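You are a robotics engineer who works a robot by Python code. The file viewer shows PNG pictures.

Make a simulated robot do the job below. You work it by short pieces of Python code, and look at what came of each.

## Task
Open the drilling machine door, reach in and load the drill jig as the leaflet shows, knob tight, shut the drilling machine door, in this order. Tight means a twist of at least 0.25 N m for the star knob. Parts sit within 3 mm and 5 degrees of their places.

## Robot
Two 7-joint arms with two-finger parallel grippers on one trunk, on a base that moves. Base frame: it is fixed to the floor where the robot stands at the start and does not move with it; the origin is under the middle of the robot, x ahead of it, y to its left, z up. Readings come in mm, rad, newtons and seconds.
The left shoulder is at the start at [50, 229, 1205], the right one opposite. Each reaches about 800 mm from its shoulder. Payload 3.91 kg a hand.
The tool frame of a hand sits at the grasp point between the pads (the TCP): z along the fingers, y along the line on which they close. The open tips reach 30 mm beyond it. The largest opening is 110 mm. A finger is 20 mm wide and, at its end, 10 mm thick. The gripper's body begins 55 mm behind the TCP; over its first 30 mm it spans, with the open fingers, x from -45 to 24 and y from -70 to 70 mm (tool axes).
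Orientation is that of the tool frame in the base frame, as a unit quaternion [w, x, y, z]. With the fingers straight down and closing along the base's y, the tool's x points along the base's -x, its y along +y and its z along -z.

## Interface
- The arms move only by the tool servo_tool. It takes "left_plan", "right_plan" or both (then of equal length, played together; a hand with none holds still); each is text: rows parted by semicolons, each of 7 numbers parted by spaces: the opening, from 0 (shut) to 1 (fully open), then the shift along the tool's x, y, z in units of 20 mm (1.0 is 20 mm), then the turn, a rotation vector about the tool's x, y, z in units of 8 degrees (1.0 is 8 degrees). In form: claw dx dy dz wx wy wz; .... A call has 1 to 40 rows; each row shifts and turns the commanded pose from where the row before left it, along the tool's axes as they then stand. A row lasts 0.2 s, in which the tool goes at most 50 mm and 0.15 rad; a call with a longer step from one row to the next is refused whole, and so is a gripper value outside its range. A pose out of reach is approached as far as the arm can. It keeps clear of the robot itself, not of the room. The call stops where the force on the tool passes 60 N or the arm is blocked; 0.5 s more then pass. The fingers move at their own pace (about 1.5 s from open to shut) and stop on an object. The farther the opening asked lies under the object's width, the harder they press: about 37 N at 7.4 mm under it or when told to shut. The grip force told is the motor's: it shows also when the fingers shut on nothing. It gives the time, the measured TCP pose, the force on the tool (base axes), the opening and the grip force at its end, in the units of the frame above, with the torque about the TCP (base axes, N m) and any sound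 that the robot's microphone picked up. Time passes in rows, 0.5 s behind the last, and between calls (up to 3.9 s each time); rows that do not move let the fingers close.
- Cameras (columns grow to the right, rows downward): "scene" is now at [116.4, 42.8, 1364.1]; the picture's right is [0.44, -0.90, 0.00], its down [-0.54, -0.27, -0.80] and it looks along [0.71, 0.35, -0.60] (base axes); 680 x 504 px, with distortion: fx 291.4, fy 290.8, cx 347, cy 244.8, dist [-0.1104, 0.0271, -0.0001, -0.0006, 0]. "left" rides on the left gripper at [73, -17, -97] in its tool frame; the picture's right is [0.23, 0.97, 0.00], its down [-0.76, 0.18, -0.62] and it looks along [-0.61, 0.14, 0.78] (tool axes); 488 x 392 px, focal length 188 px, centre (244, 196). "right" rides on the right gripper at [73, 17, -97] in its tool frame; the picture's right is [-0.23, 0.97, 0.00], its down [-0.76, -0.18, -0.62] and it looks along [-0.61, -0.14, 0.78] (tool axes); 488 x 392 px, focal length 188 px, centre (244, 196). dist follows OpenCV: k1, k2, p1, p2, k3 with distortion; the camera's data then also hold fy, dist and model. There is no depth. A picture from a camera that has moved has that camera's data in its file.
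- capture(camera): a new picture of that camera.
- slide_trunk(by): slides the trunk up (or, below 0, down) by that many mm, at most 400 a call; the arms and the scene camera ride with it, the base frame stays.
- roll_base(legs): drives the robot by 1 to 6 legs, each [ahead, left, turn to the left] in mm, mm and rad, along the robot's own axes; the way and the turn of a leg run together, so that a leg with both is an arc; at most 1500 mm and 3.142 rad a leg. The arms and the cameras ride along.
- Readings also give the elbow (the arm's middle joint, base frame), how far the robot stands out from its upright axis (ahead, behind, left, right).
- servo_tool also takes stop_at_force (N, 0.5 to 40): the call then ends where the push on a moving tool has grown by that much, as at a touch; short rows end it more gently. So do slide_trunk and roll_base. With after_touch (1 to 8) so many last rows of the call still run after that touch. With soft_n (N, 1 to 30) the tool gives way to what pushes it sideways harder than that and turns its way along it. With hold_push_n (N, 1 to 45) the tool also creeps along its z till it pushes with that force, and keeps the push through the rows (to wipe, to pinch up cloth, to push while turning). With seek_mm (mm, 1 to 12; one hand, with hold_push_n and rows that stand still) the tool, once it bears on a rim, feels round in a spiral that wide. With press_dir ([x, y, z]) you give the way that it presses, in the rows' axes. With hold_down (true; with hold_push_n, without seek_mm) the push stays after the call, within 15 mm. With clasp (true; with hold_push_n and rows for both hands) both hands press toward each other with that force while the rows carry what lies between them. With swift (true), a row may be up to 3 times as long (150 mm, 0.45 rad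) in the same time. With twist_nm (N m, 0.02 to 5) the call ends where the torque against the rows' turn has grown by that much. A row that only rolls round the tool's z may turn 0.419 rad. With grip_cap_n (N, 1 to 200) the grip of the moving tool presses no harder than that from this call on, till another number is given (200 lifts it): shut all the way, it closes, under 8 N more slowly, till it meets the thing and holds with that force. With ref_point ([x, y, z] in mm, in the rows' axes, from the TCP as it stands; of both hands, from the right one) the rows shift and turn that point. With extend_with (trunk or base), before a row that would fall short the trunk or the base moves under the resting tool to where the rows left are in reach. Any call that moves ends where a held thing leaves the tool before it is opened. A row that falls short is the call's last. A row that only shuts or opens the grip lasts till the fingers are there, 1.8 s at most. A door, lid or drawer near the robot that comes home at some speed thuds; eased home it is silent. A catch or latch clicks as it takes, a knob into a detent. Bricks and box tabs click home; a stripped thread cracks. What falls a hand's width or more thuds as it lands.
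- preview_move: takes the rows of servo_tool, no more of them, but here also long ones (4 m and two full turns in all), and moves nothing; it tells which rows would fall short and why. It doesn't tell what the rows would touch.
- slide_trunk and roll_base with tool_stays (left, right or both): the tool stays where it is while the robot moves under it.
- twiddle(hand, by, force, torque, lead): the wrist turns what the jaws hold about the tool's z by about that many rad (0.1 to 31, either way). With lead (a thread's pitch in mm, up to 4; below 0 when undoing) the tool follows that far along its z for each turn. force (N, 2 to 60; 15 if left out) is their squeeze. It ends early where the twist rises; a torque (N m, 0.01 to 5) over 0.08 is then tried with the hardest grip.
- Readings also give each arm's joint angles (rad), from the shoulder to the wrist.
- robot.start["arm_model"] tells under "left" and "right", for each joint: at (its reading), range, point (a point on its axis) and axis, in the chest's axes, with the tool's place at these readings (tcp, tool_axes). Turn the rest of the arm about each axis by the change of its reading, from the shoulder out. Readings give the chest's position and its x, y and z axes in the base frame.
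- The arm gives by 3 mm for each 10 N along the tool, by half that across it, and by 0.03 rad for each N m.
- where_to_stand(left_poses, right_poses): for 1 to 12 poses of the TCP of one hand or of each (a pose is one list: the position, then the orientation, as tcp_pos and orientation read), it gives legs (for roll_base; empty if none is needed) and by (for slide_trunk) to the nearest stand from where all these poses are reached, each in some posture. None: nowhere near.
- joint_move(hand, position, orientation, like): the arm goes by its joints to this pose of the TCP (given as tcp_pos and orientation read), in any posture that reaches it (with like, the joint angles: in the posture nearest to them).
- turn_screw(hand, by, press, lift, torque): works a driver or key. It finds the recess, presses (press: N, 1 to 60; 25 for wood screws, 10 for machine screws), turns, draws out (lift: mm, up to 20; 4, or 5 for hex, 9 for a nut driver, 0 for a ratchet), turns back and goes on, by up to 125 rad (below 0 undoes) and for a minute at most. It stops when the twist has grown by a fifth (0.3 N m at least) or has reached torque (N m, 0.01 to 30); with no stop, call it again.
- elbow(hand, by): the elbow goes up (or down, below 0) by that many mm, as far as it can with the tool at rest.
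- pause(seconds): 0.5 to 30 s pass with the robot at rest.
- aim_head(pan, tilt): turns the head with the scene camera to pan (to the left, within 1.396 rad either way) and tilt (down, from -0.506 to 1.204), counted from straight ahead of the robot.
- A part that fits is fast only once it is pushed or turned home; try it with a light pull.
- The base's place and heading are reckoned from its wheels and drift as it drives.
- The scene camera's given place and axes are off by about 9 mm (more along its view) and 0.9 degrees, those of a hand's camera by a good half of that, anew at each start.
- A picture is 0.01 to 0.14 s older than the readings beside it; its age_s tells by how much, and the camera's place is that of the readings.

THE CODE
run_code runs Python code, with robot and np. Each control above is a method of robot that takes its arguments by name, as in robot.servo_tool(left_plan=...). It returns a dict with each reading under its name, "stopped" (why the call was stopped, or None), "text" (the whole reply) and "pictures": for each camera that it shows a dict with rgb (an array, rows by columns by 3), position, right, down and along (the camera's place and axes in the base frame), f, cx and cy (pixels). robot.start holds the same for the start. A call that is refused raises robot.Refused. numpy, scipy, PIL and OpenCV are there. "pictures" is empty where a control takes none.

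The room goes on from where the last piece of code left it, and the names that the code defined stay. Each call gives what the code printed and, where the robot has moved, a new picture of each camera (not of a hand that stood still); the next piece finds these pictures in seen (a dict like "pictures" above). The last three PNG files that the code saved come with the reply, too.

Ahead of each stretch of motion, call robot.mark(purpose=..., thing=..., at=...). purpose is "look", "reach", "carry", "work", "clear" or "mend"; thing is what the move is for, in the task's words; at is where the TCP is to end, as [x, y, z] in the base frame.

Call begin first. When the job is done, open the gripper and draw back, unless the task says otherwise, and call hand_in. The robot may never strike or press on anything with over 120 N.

Request:
begin()

```text
The code runs in /workdir/runs/start0.
clock: 0.0
left_tcp_pos: [348.0, 413.9, 1294.1]
left_orientation: [0.001, -0.001, 1.0, 0.0]
left_wrist_force: [0.5, 0.3, 0.1]
left_wrist_torque: [0.02, -0.02, 0.0]
left_width: 110.0
left_grasp_force: 0.0
left_joint angles: [0.024, 2.236, 0.312, 1.627, 2.276, -1.801, 0.243]
left_elbow: [64.8, 468.3, 1402.5]
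right_tcp_pos: [287.6, 13.4, 1316.7]
right_orientation: [0.0, 0.0, 1.0, 0.001]
right_wrist_force: [-0.1, 0.2, -0.2]
right_wrist_torque: [0.01, 0.0, 0.05]
right_width: 110.1
right_grasp_force: 0.0
right_joint angles: [2.112, 0.143, -1.131, 1.599, -0.96, 1.998, -1.424]
right_elbow: [309.6, -253.5, 1373.0]
trunk travel left (down, up): [-425.0, 78.0]
robot x, y, heading: [-1.6, 1.8, 0.0]
stands out: [394.0, 295.0, 538.0, 317.0]
chest position: [-0.3, 1.1, 1204.4]
chest axes: [[1.0, 0.0, 0.0], [0.0, 1.0, 0.0], [0.0, 0.0, 1.0]]
head pan, tilt: [0.457, 0.649]
at 0 s; pictures: scene, right, left
```

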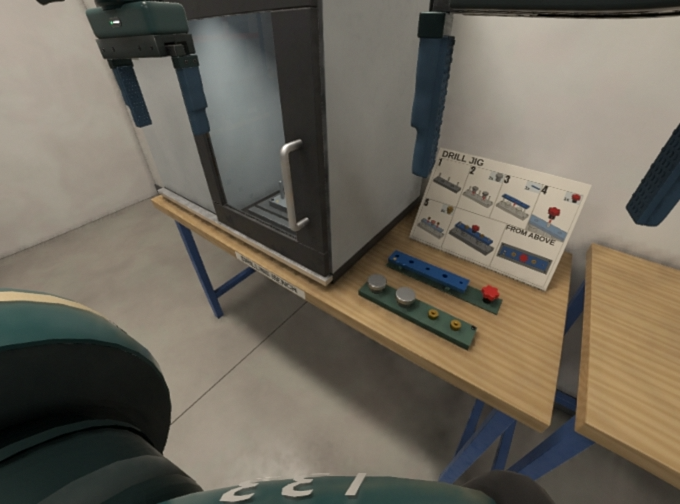

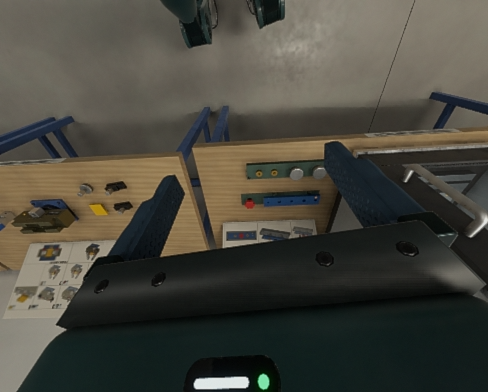

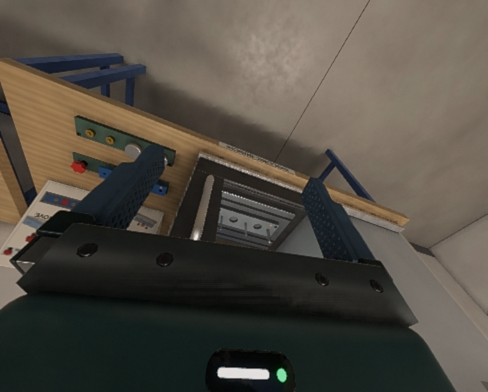

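```python
import cv2, os
from PIL import Image
st=robot.start
print(st.keys())
for k,p in st['pictures'].items():
    print(k,{a:(b if a!='rgb' else b.shape) for a,b in p.items()})
print(st['arm_model'])
def crop(img,x0,y0,x1,y1,s,name):
    c=img[y0:y1,x0:x1]
    c=cv2.resize(c,None,fx=s,fy=s,interpolation=cv2.INTER_CUBIC)
    Image.fromarray(c).save(name)
im=st['pictures']['scene']['rgb']
crop(im,400,135,600,300,6,'a.png')
crop(im,340,235,520,360,6,'b.png')
crop(im,140,0,360,310,4,'c.png')
```

```text
dict_keys(['stopped', 'text', 'clock', 'left_tcp_pos', 'left_orientation', 'left_wrist_force', 'left_wrist_torque', 'left_width', 'left_grasp_force', 'left_joint angles', 'left_elbow', 'right_tcp_pos', 'right_orientation', 'right_wrist_force', 'right_wrist_torque', 'right_width', 'right_grasp_force', 'right_joint angles', 'right_elbow', 'trunk travel left (down, up)', 'robot x, y, heading', 'stands out', 'chest position', 'chest axes', 'head pan, tilt', 'pictures', 'arm_model'])
scene {'position': array([ 116.4,   42.8, 1364.1]), 'right': array([ 0.4415, -0.8973,  0.    ]), 'down': array([-0.5423, -0.2668, -0.7967]), 'along': array([ 0.7148,  0.3517, -0.6044]), 'f': 291.4, 'cx': 347.0, 'cy': 244.8, 'fy': 290.8, 'dist': array([-1.104e-01,  2.710e-02, -1.000e-04, -6.000e-04,  0.000e+00]), 'model': 'radial', 'age_s': 0.025, 'rgb': (504, 680, 3)}
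right {'position': array([ 215.1,   29.6, 1415.2]), 'right': array([0.2286, 0.9734, 0.0027]), 'down': array([ 0.7603, -0.1804,  0.624 ]), 'along': array([ 0.608 , -0.1407, -0.7814]), 'f': 187.9, 'cx': 244.0, 'cy': 196.0, 'age_s': 0.034, 'rgb': (392, 488, 3)}
left {'position': array([ 274.8,  398.2, 1389.9]), 'right': array([-0.2288,  0.9735, -0.0012]), 'down': array([0.7605, 0.1794, 0.624 ]), 'along': array([ 0.6077,  0.1418, -0.7815]), 'f': 187.9, 'cx': 244.0, 'cy': 196.0, 'age_s': 0.02, 'rgb': (392, 488, 3)}
{'left': {'at': [0.02426, 2.23612, 0.31189, 1.62682, 2.27591, -1.80031, 0.2433], 'range': [[-1.15192, 2.96706], [-0.40143, 2.56563], [-2.56563, 2.56563], [0.03491, 2.51327], [-2.86234, 2.86234], [-2.00713, 2.00713], [-3.00197, 3.00197]], 'point': [[50.0, 164.6, 0.0], [50.0, 229.0, 0.0], [48.6, 302.2, 57.4], [64.3, 469.1, 196.6], [155.8, 462.2, 231.2], [348.5, 414.6, 278.0], [348.6, 414.6, 223.0]], 'axis': [[0.0, -1.0, 0.0], [0.9997, 0.0, 0.0242], [0.0149, -0.7867, -0.6171], [0.3249, 0.5875, -0.7411], [-0.945, 0.2332, -0.2294], [-0.2396, -0.9709, -0.0003], [-0.002, 0.0002, 1.0]], 'slides': [False, False, False, False, False, False, False], 'tcp': [348.9, 414.6, 88.0], 'tool_axes': [[-1.0, -0.0013, -0.002], [-0.0013, 1.0, -0.0002], [0.002, -0.0002, -1.0]]}, 'right': {'at': [2.11167, 0.14224, -1.13167, 1.59872, -0.96063, 1.9984, -1.42401], 'range': [[-1.15192, 2.96706], [-0.40143, 2.56563], [-2.56563, 2.56563], [0.03491, 2.51327], [-2.86234, 2.86234], [-2.00713, 2.00713], [-3.00197, 3.00197]], 'point': [[50.0, -164.6, 0.0], [50.0, -229.0, 0.0], [128.9, -242.2, 47.4], [310.9, -255.0, 166.6], [315.1, -171.0, 217.0], [288.1, 12.5, 301.9], [288.1, 12.6, 246.9]], 'axis': [[0.0, -1.0, 0.0], [0.5148, 0.0, -0.8573], [0.8486, -0.1418, 0.5096], [-0.5177, -0.4208, 0.7449], [-0.1325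, 0.8996, 0.4161], [-0.9894, -0.1455, -0.0005], [0.0003, 0.0016, -1.0]], 'slides': [False, False, False, False, False, False, False], 'tcp': [288.1, 12.8, 111.9], 'tool_axes': [[-1.0, 0.0009, -0.0003], [0.0009, 1.0, 0.0016], [0.0003, 0.0016, -1.0]]}}
at 0 s; pictures: a.png, b.png, c.png
```

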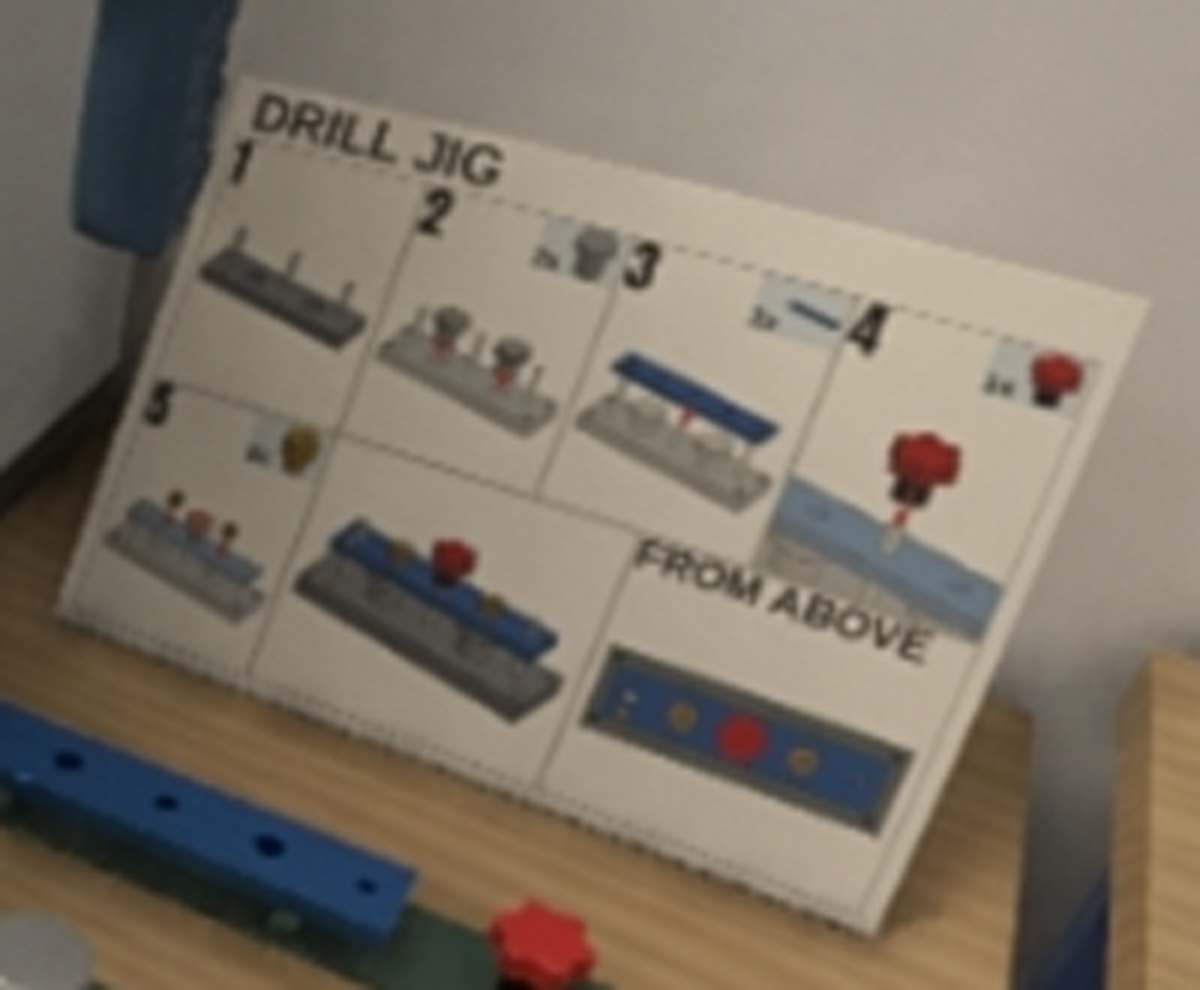

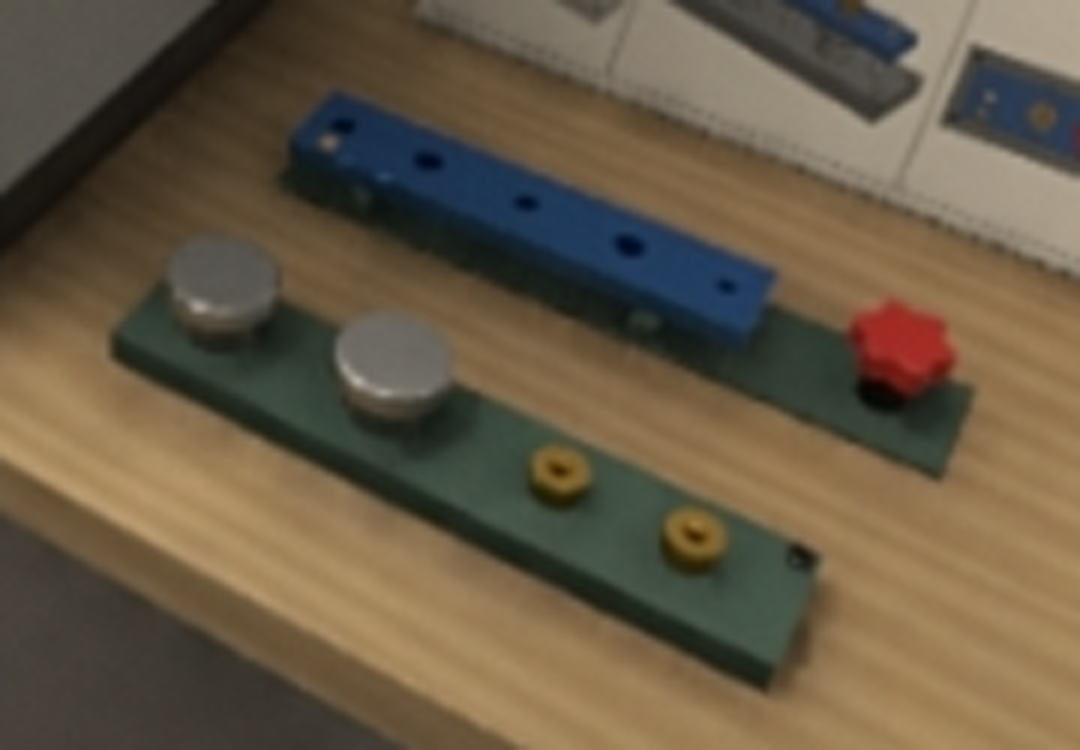

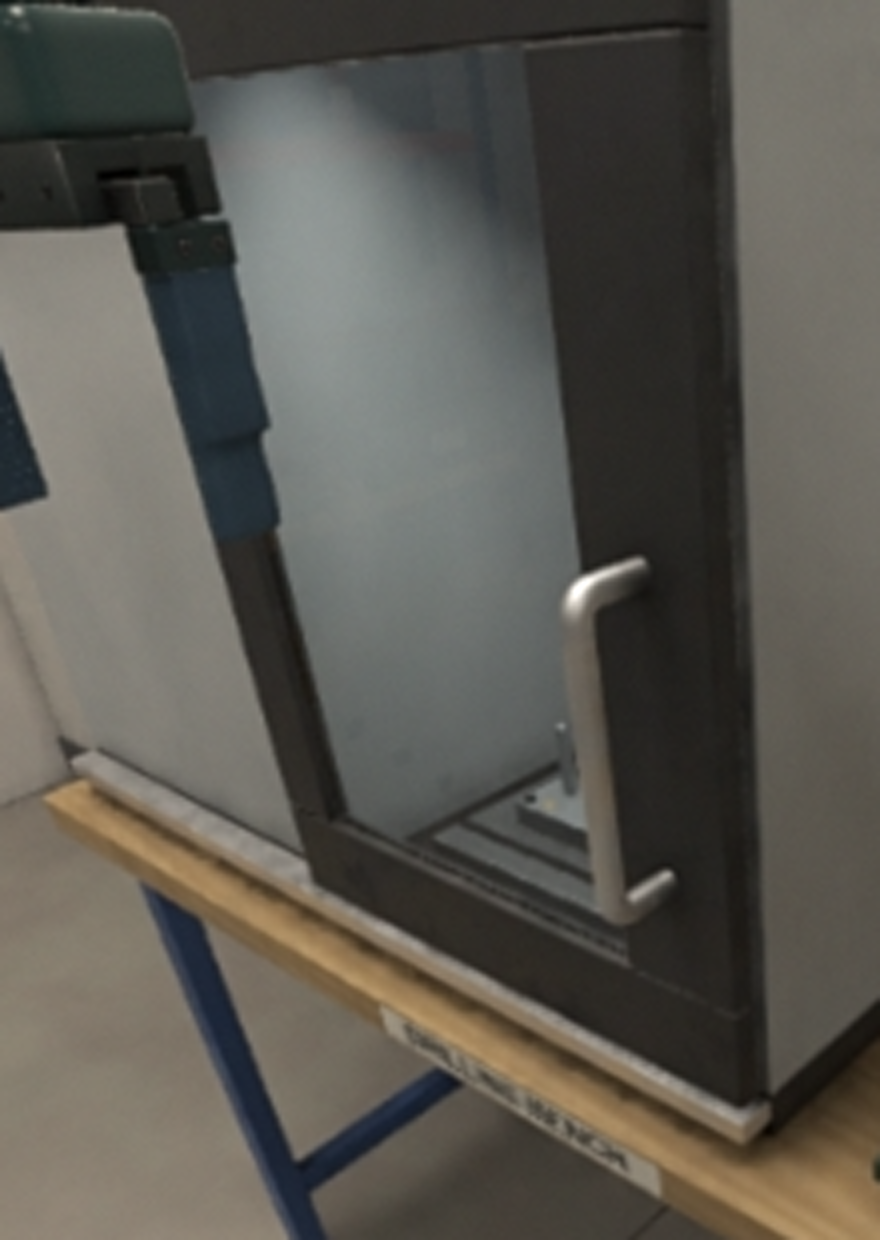

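```python
from scipy.spatial.transform import Rotation as Rot
np.set_printoptions(precision=2,suppress=True,linewidth=160)
def ray(p,u,v):
    if 'dist' in p and p.get('dist') is not None:
        K=np.array([[p['f'],0,p['cx']],[0,p.get('fy',p['f']),p['cy']],[0,0,1.]])
        xy=cv2.undistortPointsIter(np.array([[[u,v]]],float),K,np.array(p['dist']),None,None,(3,50,1e-9))[0,0]
    else:
        xy=np.array([(u-p['cx'])/p['f'],(v-p['cy'])/p['f']])
    d=xy[0]*np.array(p['right'])+xy[1]*np.array(p['down'])+np.array(p['along'])
    return np.array(p['position'],float),d/np.linalg.norm(d)
def proj(p,X):
    X=np.atleast_2d(np.array(X,float))-p['position']
    c=np.stack([X@p['right'],X@p['down'],X@p['along']],1)
    x=c[:,0]/c[:,2];y=c[:,1]/c[:,2]
    if 'dist' in p and p.get('dist') is not None:
        k1,k2,p1,p2,k3=p['dist'];r2=x*x+y*y;g=1+k1*r2+k2*r2*r2+k3*r2**3
        x,y=x*g+2*p1*x*y+p2*(r2+2*x*x),y*g+p1*(r2+2*y*y)+2*p2*x*y
    return np.stack([p['cx']+p['f']*x,p['cy']+p.get('fy',p['f'])*y],1)
def tri(*obs):
    A=np.zeros((3,3));b=np.zeros(3);rs=[]
    for p,u,v in obs:
        o,d=ray(p,u,v);M=np.eye(3)-np.outer(d,d);A+=M;b+=M@o;rs.append((o,M))
    X=np.linalg.solve(A,b)
    return X,[round(float(np.linalg.norm(M@(X-o))),1) for o,M in rs]
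def onplane(p,u,v,val,ax=2):
    o,d=ray(p,u,v);return o+d*(val-o[ax])/d[ax]
def gcrop(p,x0,y0,x1,y1,s,name,step=10,pts=None,gamma=1.0):
    img=p['rgb'] if isinstance(p,dict) else p
    c=img[y0:y1,x0:x1]
    if gamma!=1.0: c=(255*(c/255.)**gamma).astype(np.uint8)
    c=cv2.resize(c,None,fx=s,fy=s,interpolation=cv2.INTER_CUBIC).copy()
    for x in range((x0//step+1)*step,x1,step):
        X=int((x-x0+.5)*s);cv2.line(c,(X,0),(X,8),(255,255,0),1);cv2.putText(c,str(x),(X-12,20),0,.35,(255,255,0),1)
    for y in range((y0//step+1)*step,y1,step):
        Y=int((y-y0+.5)*s);cv2.line(c,(0,Y),(8,Y),(255,255,0),1);cv2.putText(c,str(y),(10,Y+4),0,.35,(255,255,0),1)
    if pts is not None:
        for u,v in pts:
            cv2.drawMarker(c,(int(round((u-x0+.5)*s)),int(round((v-y0+.5)*s))),(0,255,0),cv2.MARKER_CROSS,7,1)
    Image.fromarray(c).save(name)
S0=st['pictures']['scene'];R0=st['pictures']['right'];L0=st['pictures']['left']
gcrop(R0,210,120,488,260,5,'a.png')
gcrop(L0,50,100,330,260,5,'b.png')
gcrop(S0,260,120,520,360,5,'c.png')
```

```text
at 0 s; pictures: a.png, b.png, c.png
```

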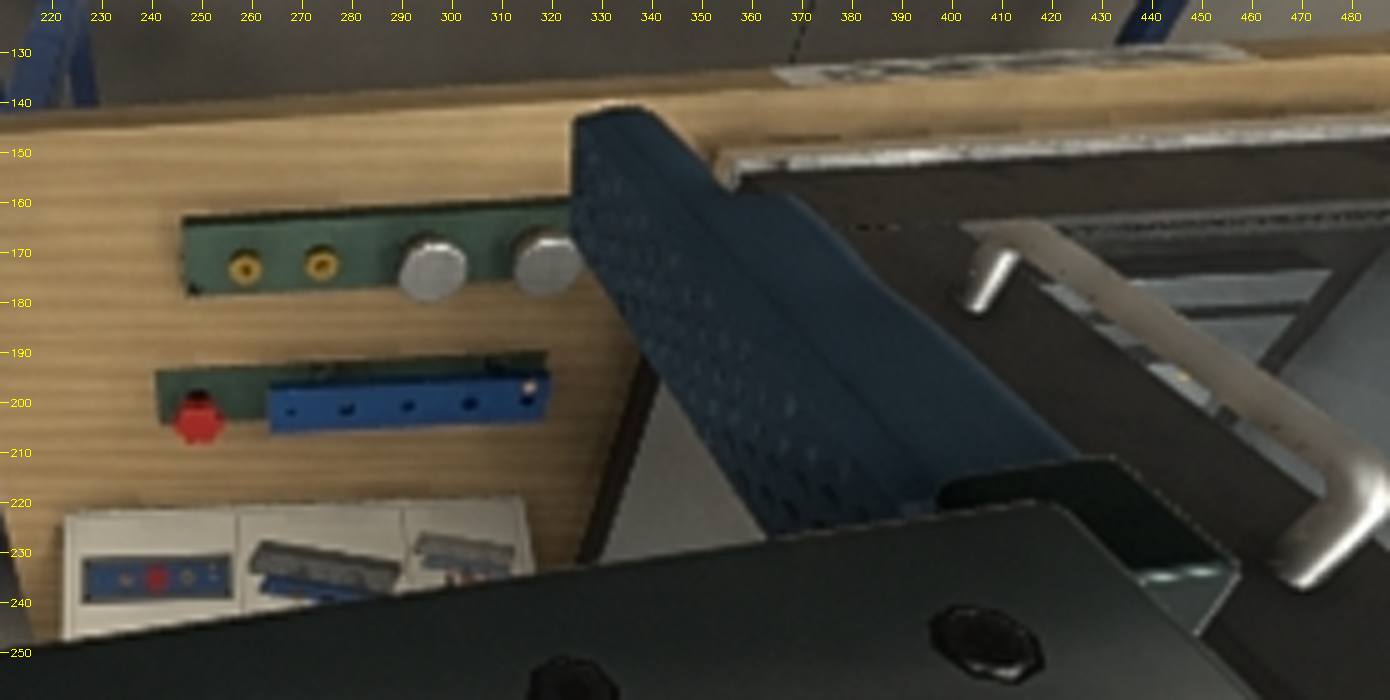

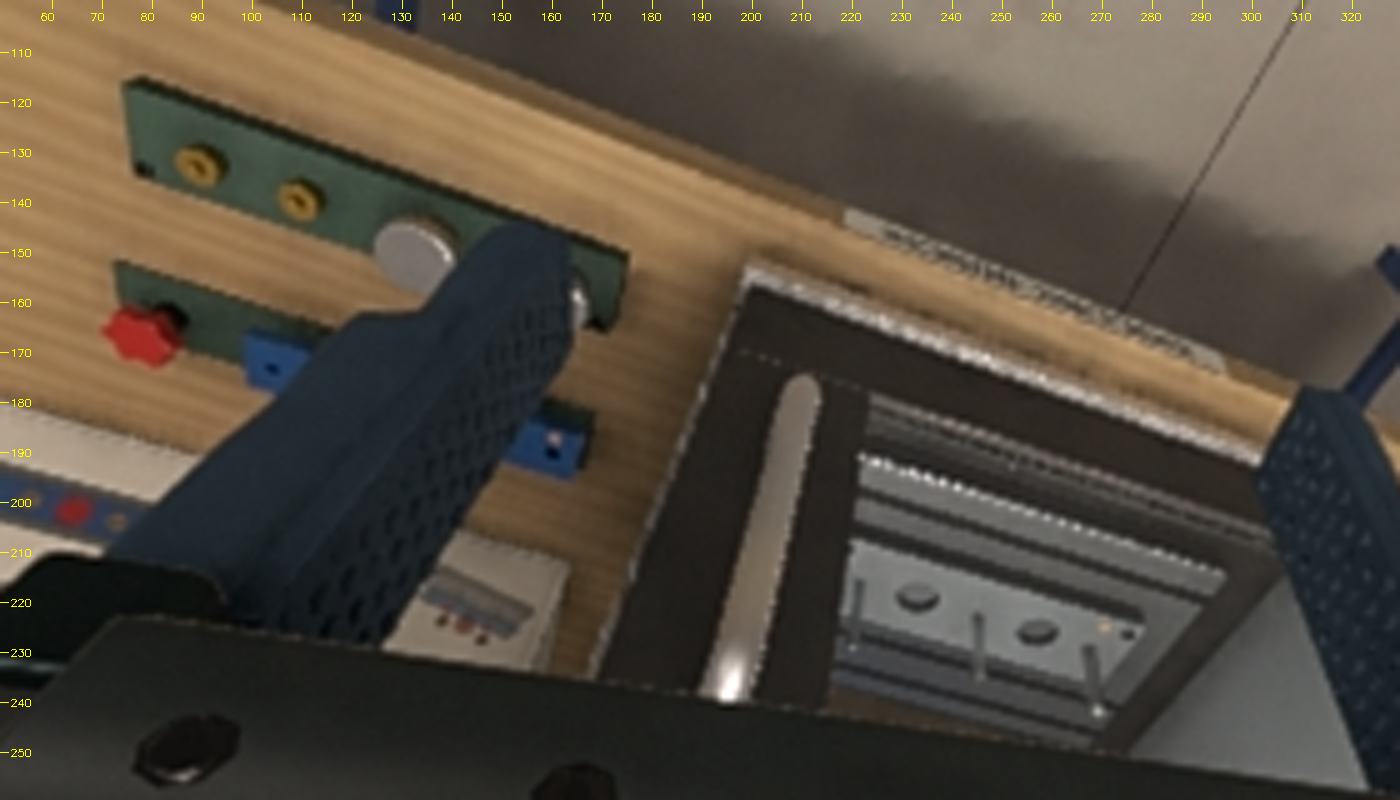

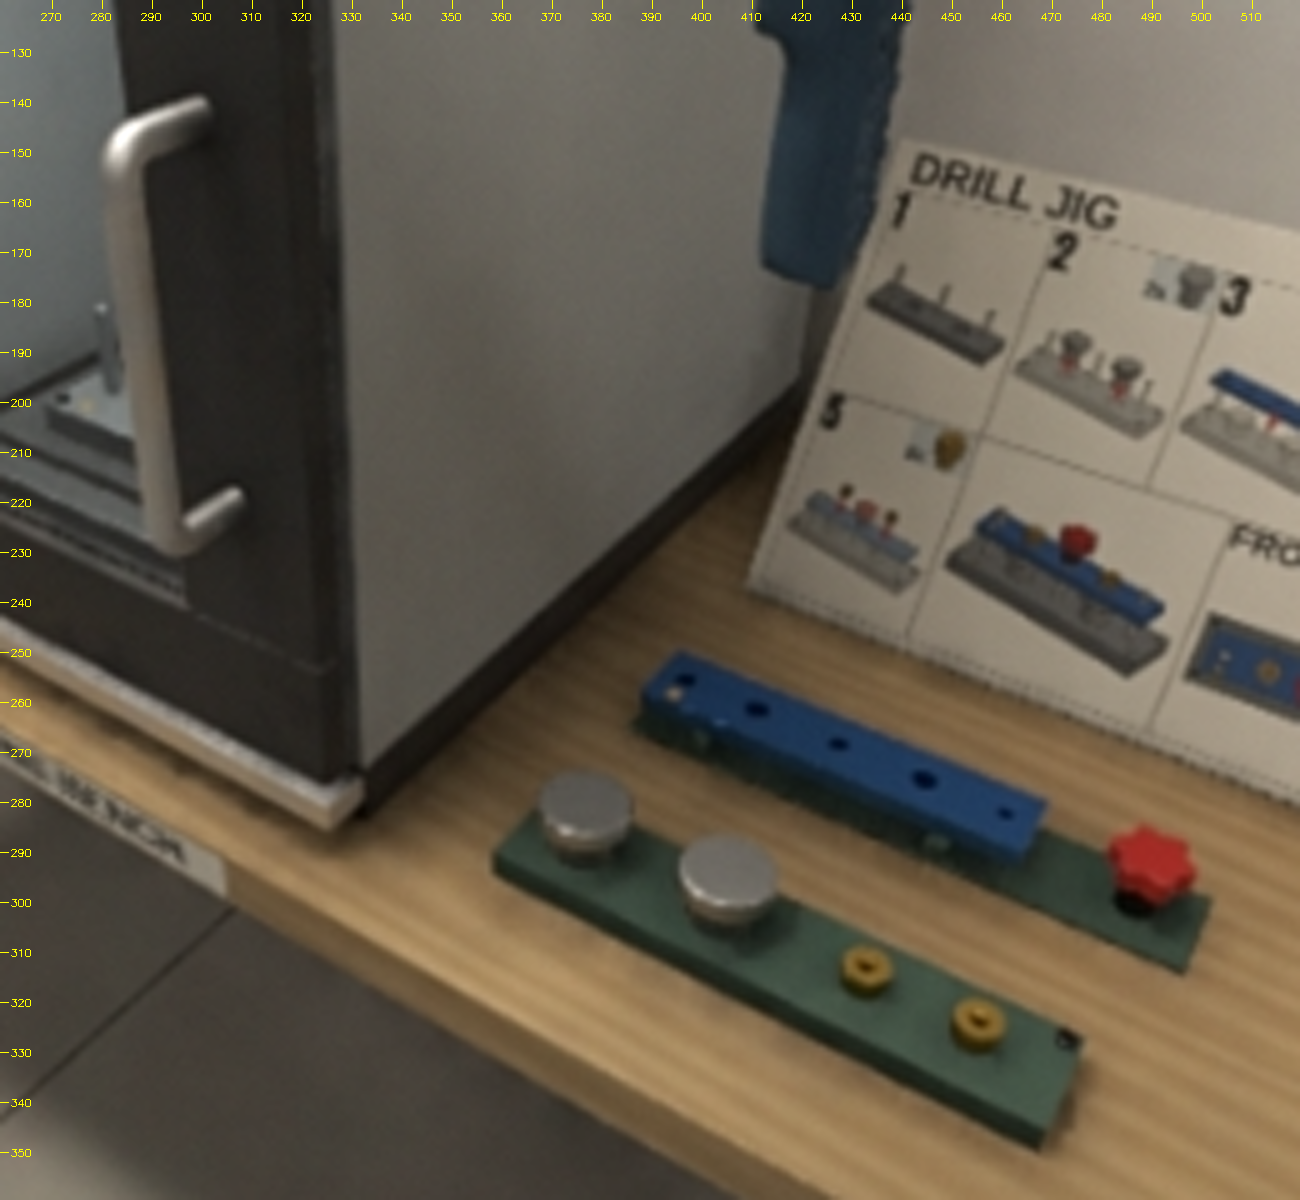

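```python
def s_(X,Y): return (S0,260+X/5-.5,120+Y/5-.5)
def r_(X,Y): return (R0,210+X/5-.5,120+Y/5-.5)
def l_(X,Y): return (L0,50+X/5-.5,100+Y/5-.5)
P={'bushR':[s_(978,1020),r_(246,269),l_(199,167)],
'bushL':[s_(866,966),r_(321,265),l_(300,201)],
'blankR':[s_(727,868),r_(433,272),l_(413,256)],
'blankL':[s_(586,802),r_(546,267)],
'knob':[s_(1152,858),r_(198,422),l_(140,338)],
'plate hR':[s_(1005,813),r_(291,412),l_(272,368)],
'plate hL':[s_(685,680),r_(527,401),l_(552,452)],
'plate mid':[s_(838,744),r_(408,406)],
'plate dot':[s_(673,693),r_(529,387),l_(554,439)],
'rail end':[s_(332,803),r_(733,163),l_(750,266)],
'handle bot':[s_(175,538),r_(1018,236),l_(803,388)],
'handle top':[s_(122,146),r_(1368,480)],
'handle top door':[s_(200,108),r_(1300,572)],
'handle bot door':[s_(234,496),r_(975,303)],
'jig dot':[s_(87,406),l_(1105,626),r_(1184,377)],
'jig screw':[s_(62,398),l_(1128,635)],
'jig pinL top':[s_(102,306),l_(1099,713)],
'tray corner':[s_(1045,1126),r_(183,219),l_(123,87)],
'tray2 corner':[s_(1185,972),r_(157,372),l_(115,263)],
}
for k,v in P.items(): print(k,*tri(*v))
```

```text
bushR [571.46   2.62 847.49] [2.6, 2.5, 0.9]
bushL [580.9   55.02 846.62] [3.0, 2.7, 1.2]
blankR [589.76 127.46 869.07] [3.4, 2.5, 1.7]
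blankL [587.63 196.06 888.12] [1.3, 1.3]
knob [697.01 -58.56 856.81] [3.7, 3.8, 1.2]
plate hR [709.79  13.38 847.61] [2.6, 2.2, 1.1]
plate hL [738.49 195.15 849.56] [2.0, 1.4, 1.3]
plate mid [707.21 101.85 865.21] [1.2, 1.2]
plate dot [725.51 197.22 849.14] [2.0, 2.0, 0.6]
rail end [558.67 321.47 855.91] [3.8, 1.0, 3.0]
handle bot [ 529.88  374.32 1017.88] [2.7, 1.1, 2.5]
handle top [ 515.9   361.76 1195.88] [0.2, 0.2]
handle top door [ 560.73  359.79 1197.21] [0.6, 0.6]
handle bot door [ 559.46  358.99 1027.64] [0.4, 0.4]
jig dot [757.47 610.58 914.46] [1.5, 2.6, 1.1]
jig screw [756.31 628.55 917.81] [0.4, 0.4]
jig pinL top [781.97 607.54 974.54] [1.8, 1.8]
tray corner [533.66 -33.71 837.39] [4.5, 7.2, 3.1]
tray2 corner [666.73 -86.68 821.27] [2.1, 2.3, 0.7]
at 0 s; pictures: none, as the robot has not moved
```

```python
gcrop(S0,130,0,470,320,4,'a.png',step=20,gamma=0.7)
gcrop(L0,170,120,488,330,4,'b.png',step=20,gamma=0.7)
gcrop(R0,0,0,488,392,3,'c.png',step=20,gamma=0.7)
```

```text
at 0 s; pictures: a.png, b.png, c.png
```

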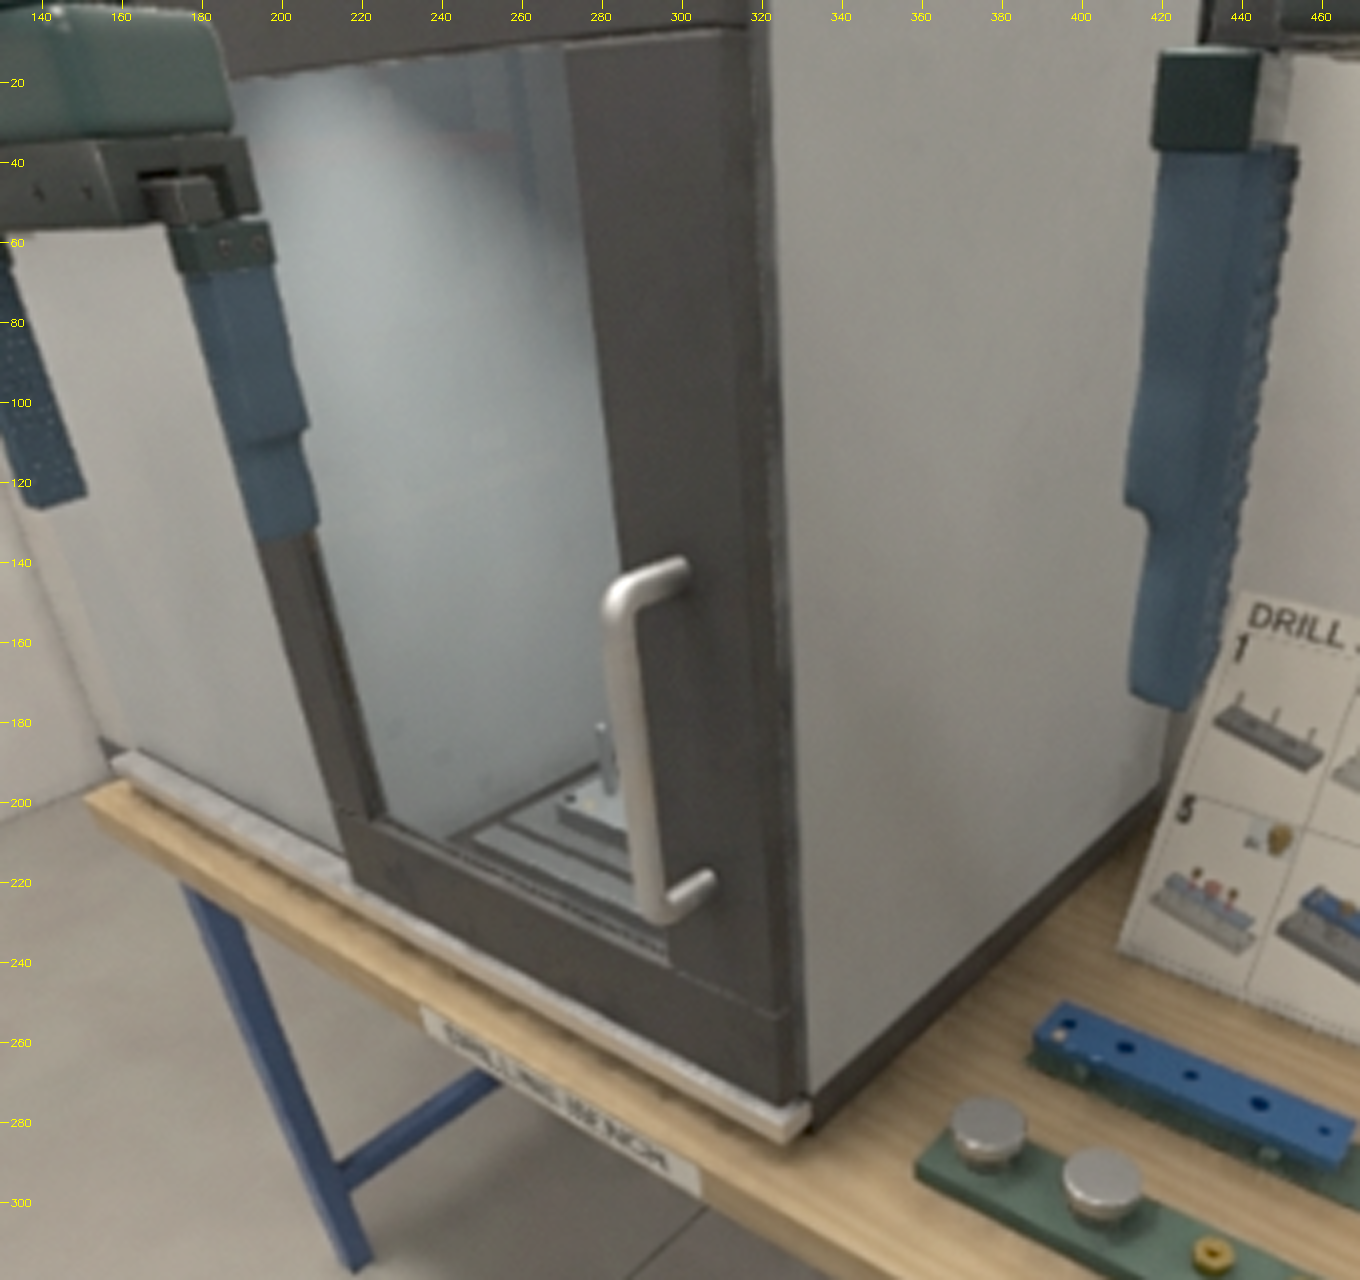

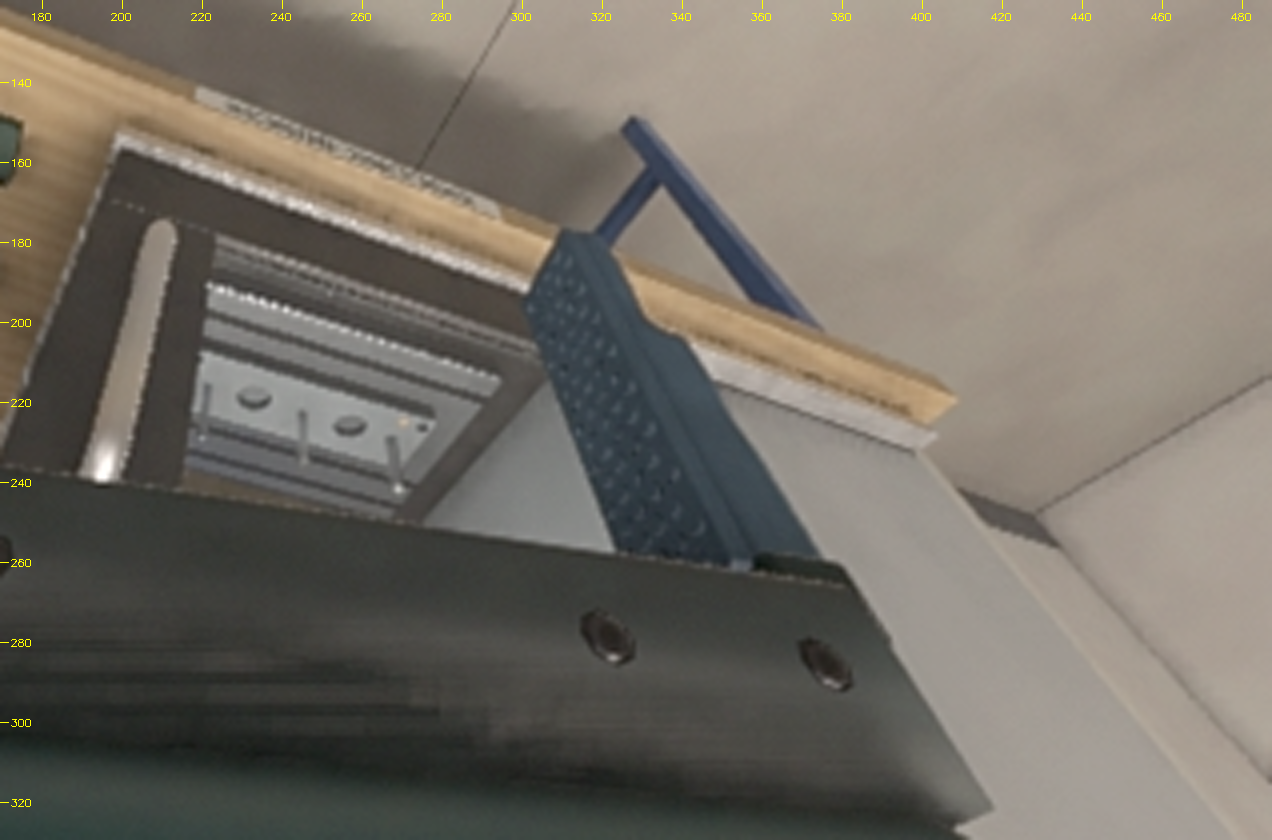

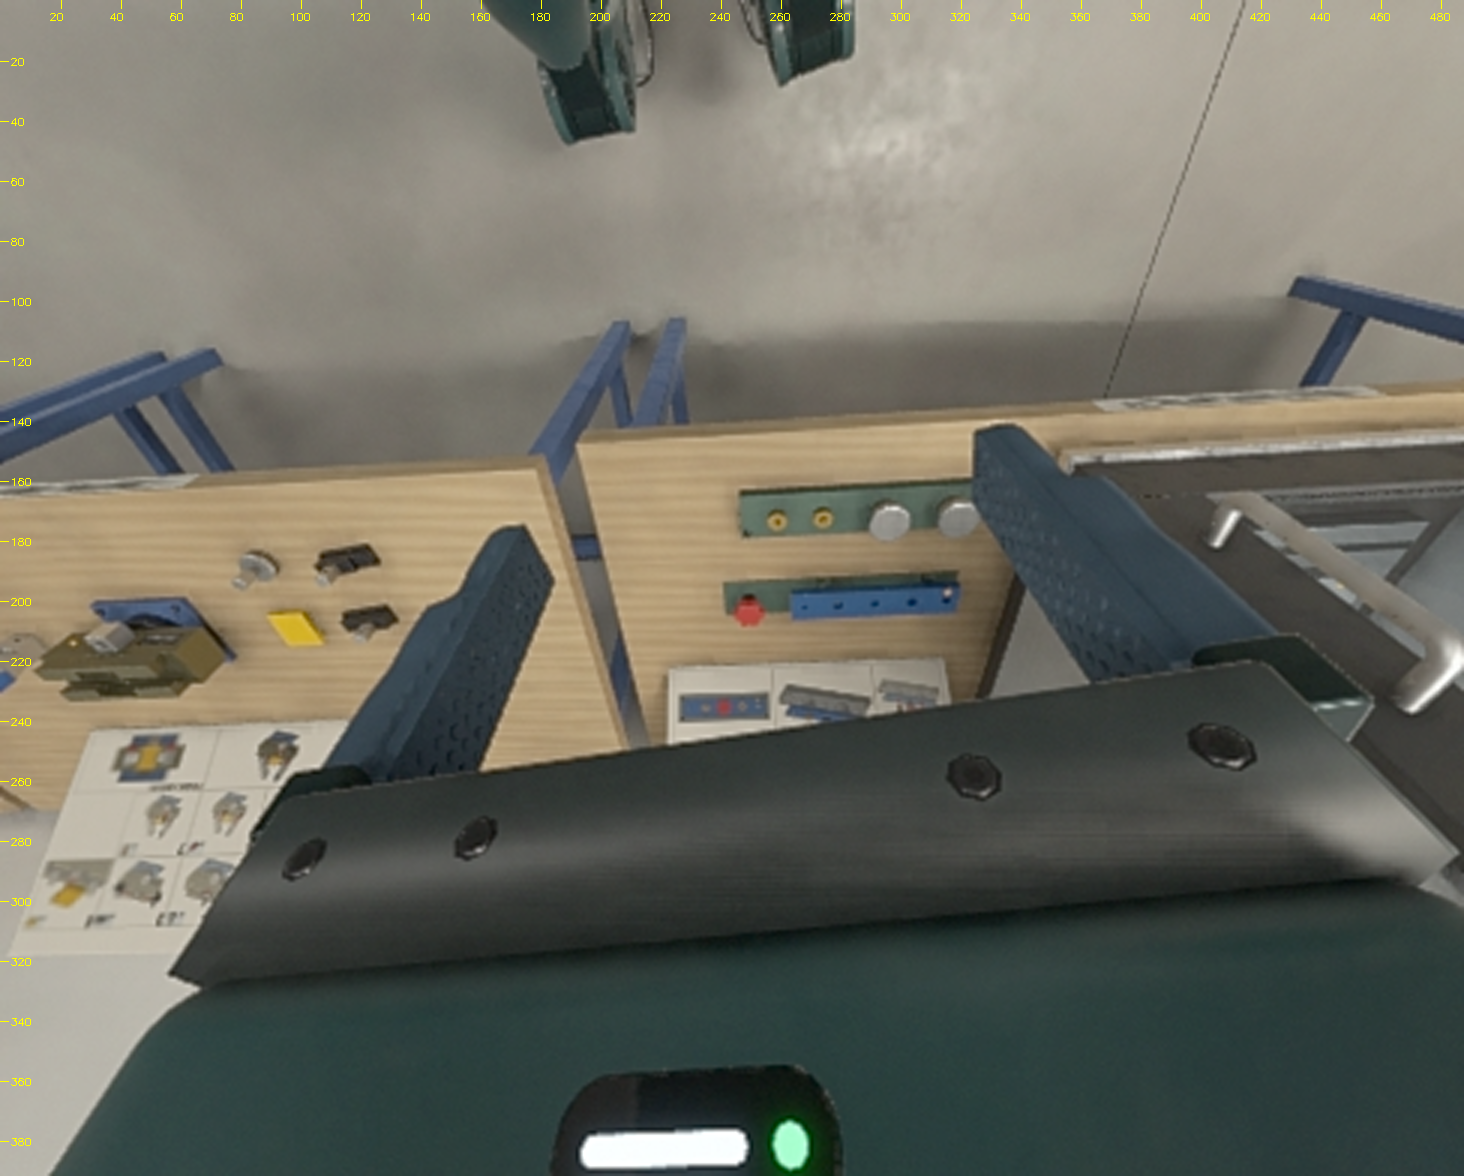

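```python
from scipy.optimize import least_squares
def s2(X,Y): return (S0,130+X/4-.5,0+Y/4-.5)
def l2(X,Y): return (L0,170+X/4-.5,120+Y/4-.5)
def r2(X,Y): return (R0,X/3-.5,Y/3-.5)
P['bench FL']=[s2(84,799),l2(958,400)]
P['leg foot']=[s2(353,1273),l2(632,116),r2(1298,277)]
P['label R top']=[s2(701,1168),l2(196,99),r_(790,83)]
P['label L top']=[s2(419,1006),l2(500,218),r_(1262,57)]
P['bench FR']=[(S0,549.5,425.5),r2(579,444),(L0,0,59)][:2]
P['leaf BL']=[s_(747,590),r_(521,497),l_(570,565)]
P['tray screw']=[s_(1066,1039),r_(194,289),l_(143,169)]
del P['handle bot']; del P['tray corner']
def corr(p,d):
    q=dict(p);Rm=np.stack([p['right'],p['down'],p['along']],1)
    Rn=Rm@Rot.from_rotvec(d[3:6]).as_matrix()
    q['position']=np.array(p['position'])+Rm@d[:3];q['right'],q['down'],q['along']=Rn.T
    return q
names=list(P)
X0=np.array([tri(*P[k])[0] for k in names])
cid={id(S0):0,id(R0):1,id(L0):2}
sig=np.array([[4,4,7,.009,.009,.009],[3,3,4,.006,.006,.006],[3,3,4,.006,.006,.006]])
def res(x):
    D=x[:18].reshape(3,6);X=x[18:].reshape(-1,3);r=list((D/sig).ravel())
    C=[corr(p,D[i]) for i,p in enumerate([S0,R0,L0])]
    for k,Xk in zip(names,X):
        for p,u,v in P[k]: r+=list((proj(C[cid[id(p)]],Xk)[0]-[u,v])/.4)
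    g=dict(zip(names,X))
    r.append(g['leg foot'][2]/5)
    r.append((g['bench FL'][2]-g['bench FR'][2])/1)
    r.append((g['label R top'][2]-g['label L top'][2])/1)
    for a,b in [('bushR','bushL'),('plate hR','plate hL'),('plate hR','plate mid'),('blankR','blankL'),('plate dot','plate hL')]: r.append((g[a][2]-g[b][2])/.5)
    r+=list((g['handle top door']-g['handle bot door'])[:2]/1)
    return np.array(r)
sol=least_squares(res,np.r_[np.zeros(18),X0.ravel()],loss='soft_l1',x_scale=np.r_[sig.ravel(),np.ones(X0.size)])
D=sol.x[:18].reshape(3,6);G=dict(zip(names,sol.x[18:].reshape(-1,3)))
print(np.c_[D[:,:3],np.degrees(D[:,3:])],sol.cost)
for k in names: print(k,G[k])
d=G['bench FL']-G['bench FR'];print(np.degrees(np.arctan2(d[0],d[1])))
```

```text
[[-1.52  5.99 -4.76 -0.12  0.25  0.02]
 [ 0.21  0.92  1.81 -0.04 -0.28 -0.24]
 [-0.02  1.2  -0.72  0.04  0.31  0.04]] 17.19623305512284
bushR [579.24  -3.21 831.79]
bushL [588.4   50.81 831.78]
blankR [597.44 124.91 854.96]
blankL [610.78 201.62 854.96]
knob [709.15 -66.11 840.81]
plate hR [720.67   7.92 832.54]
plate hL [751.45 194.23 832.61]
plate mid [735.74 100.97 832.54]
plate dot [737.69 196.36 832.64]
rail end [566.36 323.5  840.45]
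handle top [ 528.99  372.9  1184.29]
handle top door [ 575.45  370.87 1186.  ]
handle bot door [ 575.68  370.65 1007.31]
jig dot [774.22 623.24 896.08]
jig screw [773.52 642.23 899.15]
jig pinL top [799.52 619.82 958.68]
tray2 corner [678.88 -96.38 802.56]
bench FL [ 701.08 1273.59  791.71]
leg foot [ 736.32 1190.77    0.63]
label R top [541.46 375.56 797.92]
label L top [590.37 669.77 798.15]
bench FR [ 447.1  -217.21  791.75]
leaf BL [891.68 195.27 806.97]
tray screw [593.74 -43.71 822.24]
9.668431609310671
at 0 s; pictures: none, as the robot has not moved
```

```python
TH=np.radians(-9.5)
RB=Rot.from_rotvec([0,0,TH]).as_matrix()
def toB(X): return np.asarray(X,float)@RB
def frB(X): return np.asarray(X,float)@RB.T
Sc,Rc,Lc=[corr(p,D[i]) for i,p in enumerate([S0,R0,L0])]
def onB(p,u,v,val,ax):
    o,d=ray(p,u,v);o=toB(o);d=toB(d);return o+d*(val-o[ax])/d[ax]
for k in names: print(k,toB(G[k]))
for n,(X,Y) in dict(doorBR=(783,1104),doorBL=(352,877),winBL=(370,822),winBR=(668,966),winTR=(566,44),winT=(240,78),railL=(112,762),machR=(810,1090),doorRtop=(742,30)).items():
    print(n,onB(Sc,*s2(X,Y)[1:],507,0))
print('side back',onB(Sc,*s2(1160,790)[1:],825,2),onB(Sc,*s2(810,1090)[1:],825,2))
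for n,(X,Y) in dict(pinR=(860,580),stud=(977,615),pinL=(1089,646),holeR=(917,597),holeL=(1037,632),jigFL=(1146,621),jigBL=(1108,700),tabFL=(1226,576)).items():
    print(n,onB(Lc,*l_(X,Y)[1:],896,2))
print('wheels',onplane(Rc,190,47,50),onplane(Rc,260,28,50))
print(robot.start['text'])
```

```text
bushR [571.83  92.44 831.79]
bushL [571.94 147.23 831.78]
blankR [568.63 221.8  854.96]
blankL [569.12 299.66 854.96]
knob [710.33  51.84 840.81]
plate hR [709.48 126.75 832.54]
plate hL [709.09 315.6  832.61]
plate mid [708.99 221.02 832.54]
plate dot [695.16 315.42 832.64]
rail end [505.2  412.54 840.45]
handle top [ 460.19  455.09 1184.29]
handle top door [ 506.35  460.76 1186.  ]
handle bot door [ 506.61  460.58 1007.31]
jig dot [660.74 742.48 896.08]
jig screw [656.91 761.08 899.15]
jig pinL top [686.26 743.28 958.68]
tray2 corner [685.47  16.99 802.56]
bench FL [ 481.27 1371.84  791.71]
leg foot [ 529.69 1295.97    0.63]
label R top [472.05 459.77 797.92]
label L top [471.73 758.03 798.15]
bench FR [ 476.82 -140.44  791.75]
leaf BL [847.22 339.76 806.97]
tray screw [592.81  54.89 822.24]
doorBR [507.   413.95 855.07]
doorBL [507.   873.77 857.22]
winBL [507.   819.19 927.01]
winBR [507.   503.25 925.14]
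winTR [ 507.    501.42 1399.7 ]
winT [ 507.    755.33 1400.58]
railL [ 507.   1321.32  838.78]
machR [507.   391.48 879.17]
doorRtop [ 507.    405.95 1399.41]
side back [1094.99  415.33  825.  ] [552.55 428.85 825.  ]
pinR [685.14 552.75 896.  ]
stud [686.09 646.54 896.  ]
pinL [684.47 741.18 896.  ]
holeR [685.55 597.64 896.  ]
holeL [685.64 696.71 896.  ]
jigFL [642.36 768.36 896.  ]
jigBL [737.55 786.22 896.  ]
tabFL [577.81 798.86 896.  ]
wheels [ 151.02 -276.04   50.  ] [162.5  126.15  50.  ]
clock: 0.0
left_tcp_pos: [348.0, 413.9, 1294.1]
left_orientation: [0.001, -0.001, 1.0, 0.0]
left_wrist_force: [0.5, 0.3, 0.1]
left_wrist_torque: [0.02, -0.02, 0.0]
left_width: 110.0
left_grasp_force: 0.0
left_joint angles: [0.024, 2.236, 0.312, 1.627, 2.276, -1.801, 0.243]
left_elbow: [64.8, 468.3, 1402.5]
right_tcp_pos: [287.6, 13.4, 1316.7]
right_orientation: [0.0, 0.0, 1.0, 0.001]
right_wrist_force: [-0.1, 0.2, -0.2]
right_wrist_torque: [0.01, 0.0, 0.05]
right_width: 110.1
right_grasp_force: 0.0
right_joint angles: [2.112, 0.143, -1.131, 1.599, -0.96, 1.998, -1.424]
right_elbow: [309.6, -253.5, 1373.0]
trunk travel left (down, up): [-425.0, 78.0]
robot x, y, heading: [-1.6, 1.8, 0.0]
stands out: [394.0, 295.0, 538.0, 317.0]
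chest position: [-0.3, 1.1, 1204.4]
chest axes: [[1.0, 0.0, 0.0], [0.0, 1.0, 0.0], [0.0, 0.0, 1.0]]
head pan, tilt: [0.457, 0.649]
at 0 s; pictures: none, as the robot has not moved
```

```python
def quat(Rm):
    q=Rot.from_matrix(Rm).as_quat();return [float(q[3]),float(q[0]),float(q[1]),float(q[2])]
def qmat(q): return Rot.from_quat([q[1],q[2],q[3],q[0]]).as_matrix()
def axes(x,z):
    z=np.array(z,float);z/=np.linalg.norm(z);x=np.array(x,float);x-=z*(x@z);x/=np.linalg.norm(x)
    return np.stack([x,np.cross(z,x),z],1)
RD=RB@axes([0,-1,0],[0,0,-1])   # fingers down, closing along x', camera on the right
AM=st['arm_model']
def fk(hand,q):
    m=AM[hand];R=np.eye(3);t=np.zeros(3);pts=[]
    for i in range(7):
        p=np.array(m['point'][i]);a=np.array(m['axis'][i]);pts.append(R@p+t)
        Ri=Rot.from_rotvec(a/np.linalg.norm(a)*(q[i]-m['at'][i])).as_matrix()
        t=R@(p-Ri@p)+t;R=R@Ri
    return R@np.array(m['tcp'])+t,R@np.array(m['tool_axes']).T,np.array(pts)
poses=[list(frB(p))+quat(RD) for p in [(572,92,850),(569,300,870),(709,221,850),(710,52,850),(686,597,940),(686,696,940),(686,646,1020)]]
print(robot.where_to_stand(right_poses=[[float(a) for a in p] for p in poses]))
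r=robot.preview_move(right_plan="1 -5 0 10 0 0 0; 1 -3 0 5 0 0 -5")
print(r)
```

```text
{'stopped': None, 'text': 'legs: [[300.0, 450.0, 0.0], [0.0, 0.0, 0.262]]\nby: 0.0', 'legs': [[300.0, 450.0, 0.0], [0.0, 0.0, 0.262]], 'by': 0.0, 'pictures': {}}
{'stopped': None, 'text': 'every row is in reach', 'every row is in reach': '', 'pictures': {}}
at 0 s; pictures: scene
```

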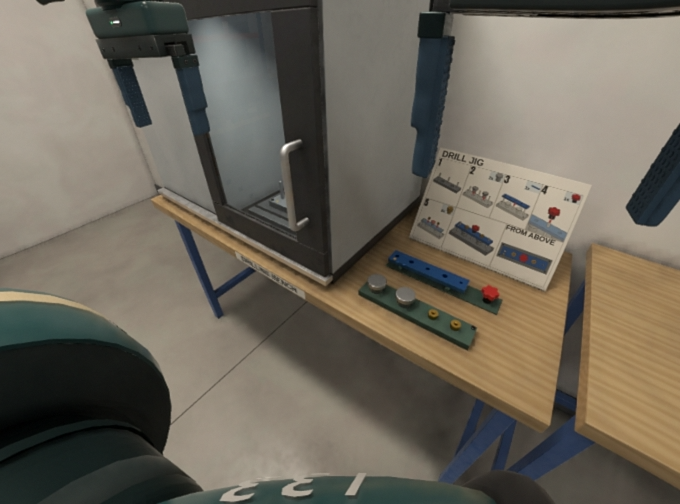

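```python
from scipy.spatial.transform import Slerp
state={'r':st}; LOG=[]; PICS=[]
def upd(r,show=True,hands=('left','right')):
    if 'right_tcp_pos' in r: state['r']=r; LOG.append(r)
    if show:
        print('stopped:',r.get('stopped'),'| t',r.get('clock'),'| base',r.get('robot x, y, heading'),'| chest z',r.get('chest position',[0,0,0])[2])
        for h in hands:
            Rm=RB.T@qmat(r[h+'_orientation'])
            print(h,'B',toB(r[h+'_tcp_pos']),'x',Rm[:,0].round(3).tolist(),'z',Rm[:,2].round(3).tolist(),'w',r[h+'_width'],'g',r[h+'_grasp_force'],'F',toB(r[h+'_wrist_force']),'T',toB(r[h+'_wrist_torque']),'elb',toB(r[h+'_elbow']),'q',r[h+'_joint angles'])
        known=('clock','left_','right_','trunk travel','robot x','stands out','chest','head pan')
        for ln in r['text'].split('\n'):
            if not ln.startswith(known) or 'mean' in ln: print('  >',ln)
    return r
def pose(h): r=state['r'];return np.array(r[h+'_tcp_pos'],float),qmat(r[h+'_orientation'])
def leg_to(xB,yB,hB=0.):
    x,y,h=state['r']['robot x, y, heading'];T=frB([xB,yB,0]);phi=TH+hB-h
    d=Rot.from_rotvec([0,0,-h-phi/2]).apply(T-[x,y,0])/np.sinc(phi/2/np.pi)
    return [float(d[0]),float(d[1]),float(phi)]
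def mark(p,t,atB): robot.mark(purpose=p,thing=t,at=[float(a) for a in frB(atB)])
STATION=[0]
def snap(cam):
    c=robot.capture(camera=cam);p=c['pictures'][cam];p=dict(p);p['cam']=cam;p['stn']=STATION[0];p['r']=state['r'];PICS.append(p);p['i']=len(PICS)-1;return p
for n,p in (('scene',S0),('right',R0),('left',L0)): p['cam']=n;p['stn']=0;p['r']=st;PICS.append(p);p['i']=len(PICS)-1
lg=leg_to(0,400);print(lg)
mark('reach','drilling machine door',[460,457,1110])
r=upd(robot.roll_base(legs=[lg]));STATION[0]=1
print(r['stands out'])
S1=snap('scene');L1=snap('left');R1=snap('right')
```

```text
[34.906814195342236, 397.4199597733143, -0.16580627893946132]
stopped: None | t 3.8 | base [65.8, 382.7, -0.176] | chest z 1204.7
left B [ 354.82  802.47 1291.8 ] x [-1.0, 0.006, -0.002] z [0.002, -0.004, -1.0] w 110.0 g 0.0 F [-0.56 -0.3   1.  ] T [ 0.    0.   -0.01] elb [  72.95  858.82 1402.3 ] q [0.024, 2.236, 0.312, 1.627, 2.276, -1.801, 0.243]
right B [ 290.29  402.23 1316.8 ] x [-1.0, 0.008, 0.0] z [0.0, 0.0, -1.0] w 110.1 g 0.1 F [ 0.43 -0.13 -0.1 ] T [-0.01  0.01  0.05] elb [ 313.22  132.51 1369.3 ] q [2.112, 0.141, -1.131, 1.599, -0.96, 1.998, -1.424]
[394.0, 295.0, 539.0, 316.0]
at 4 s; pictures: scene, right, left
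```

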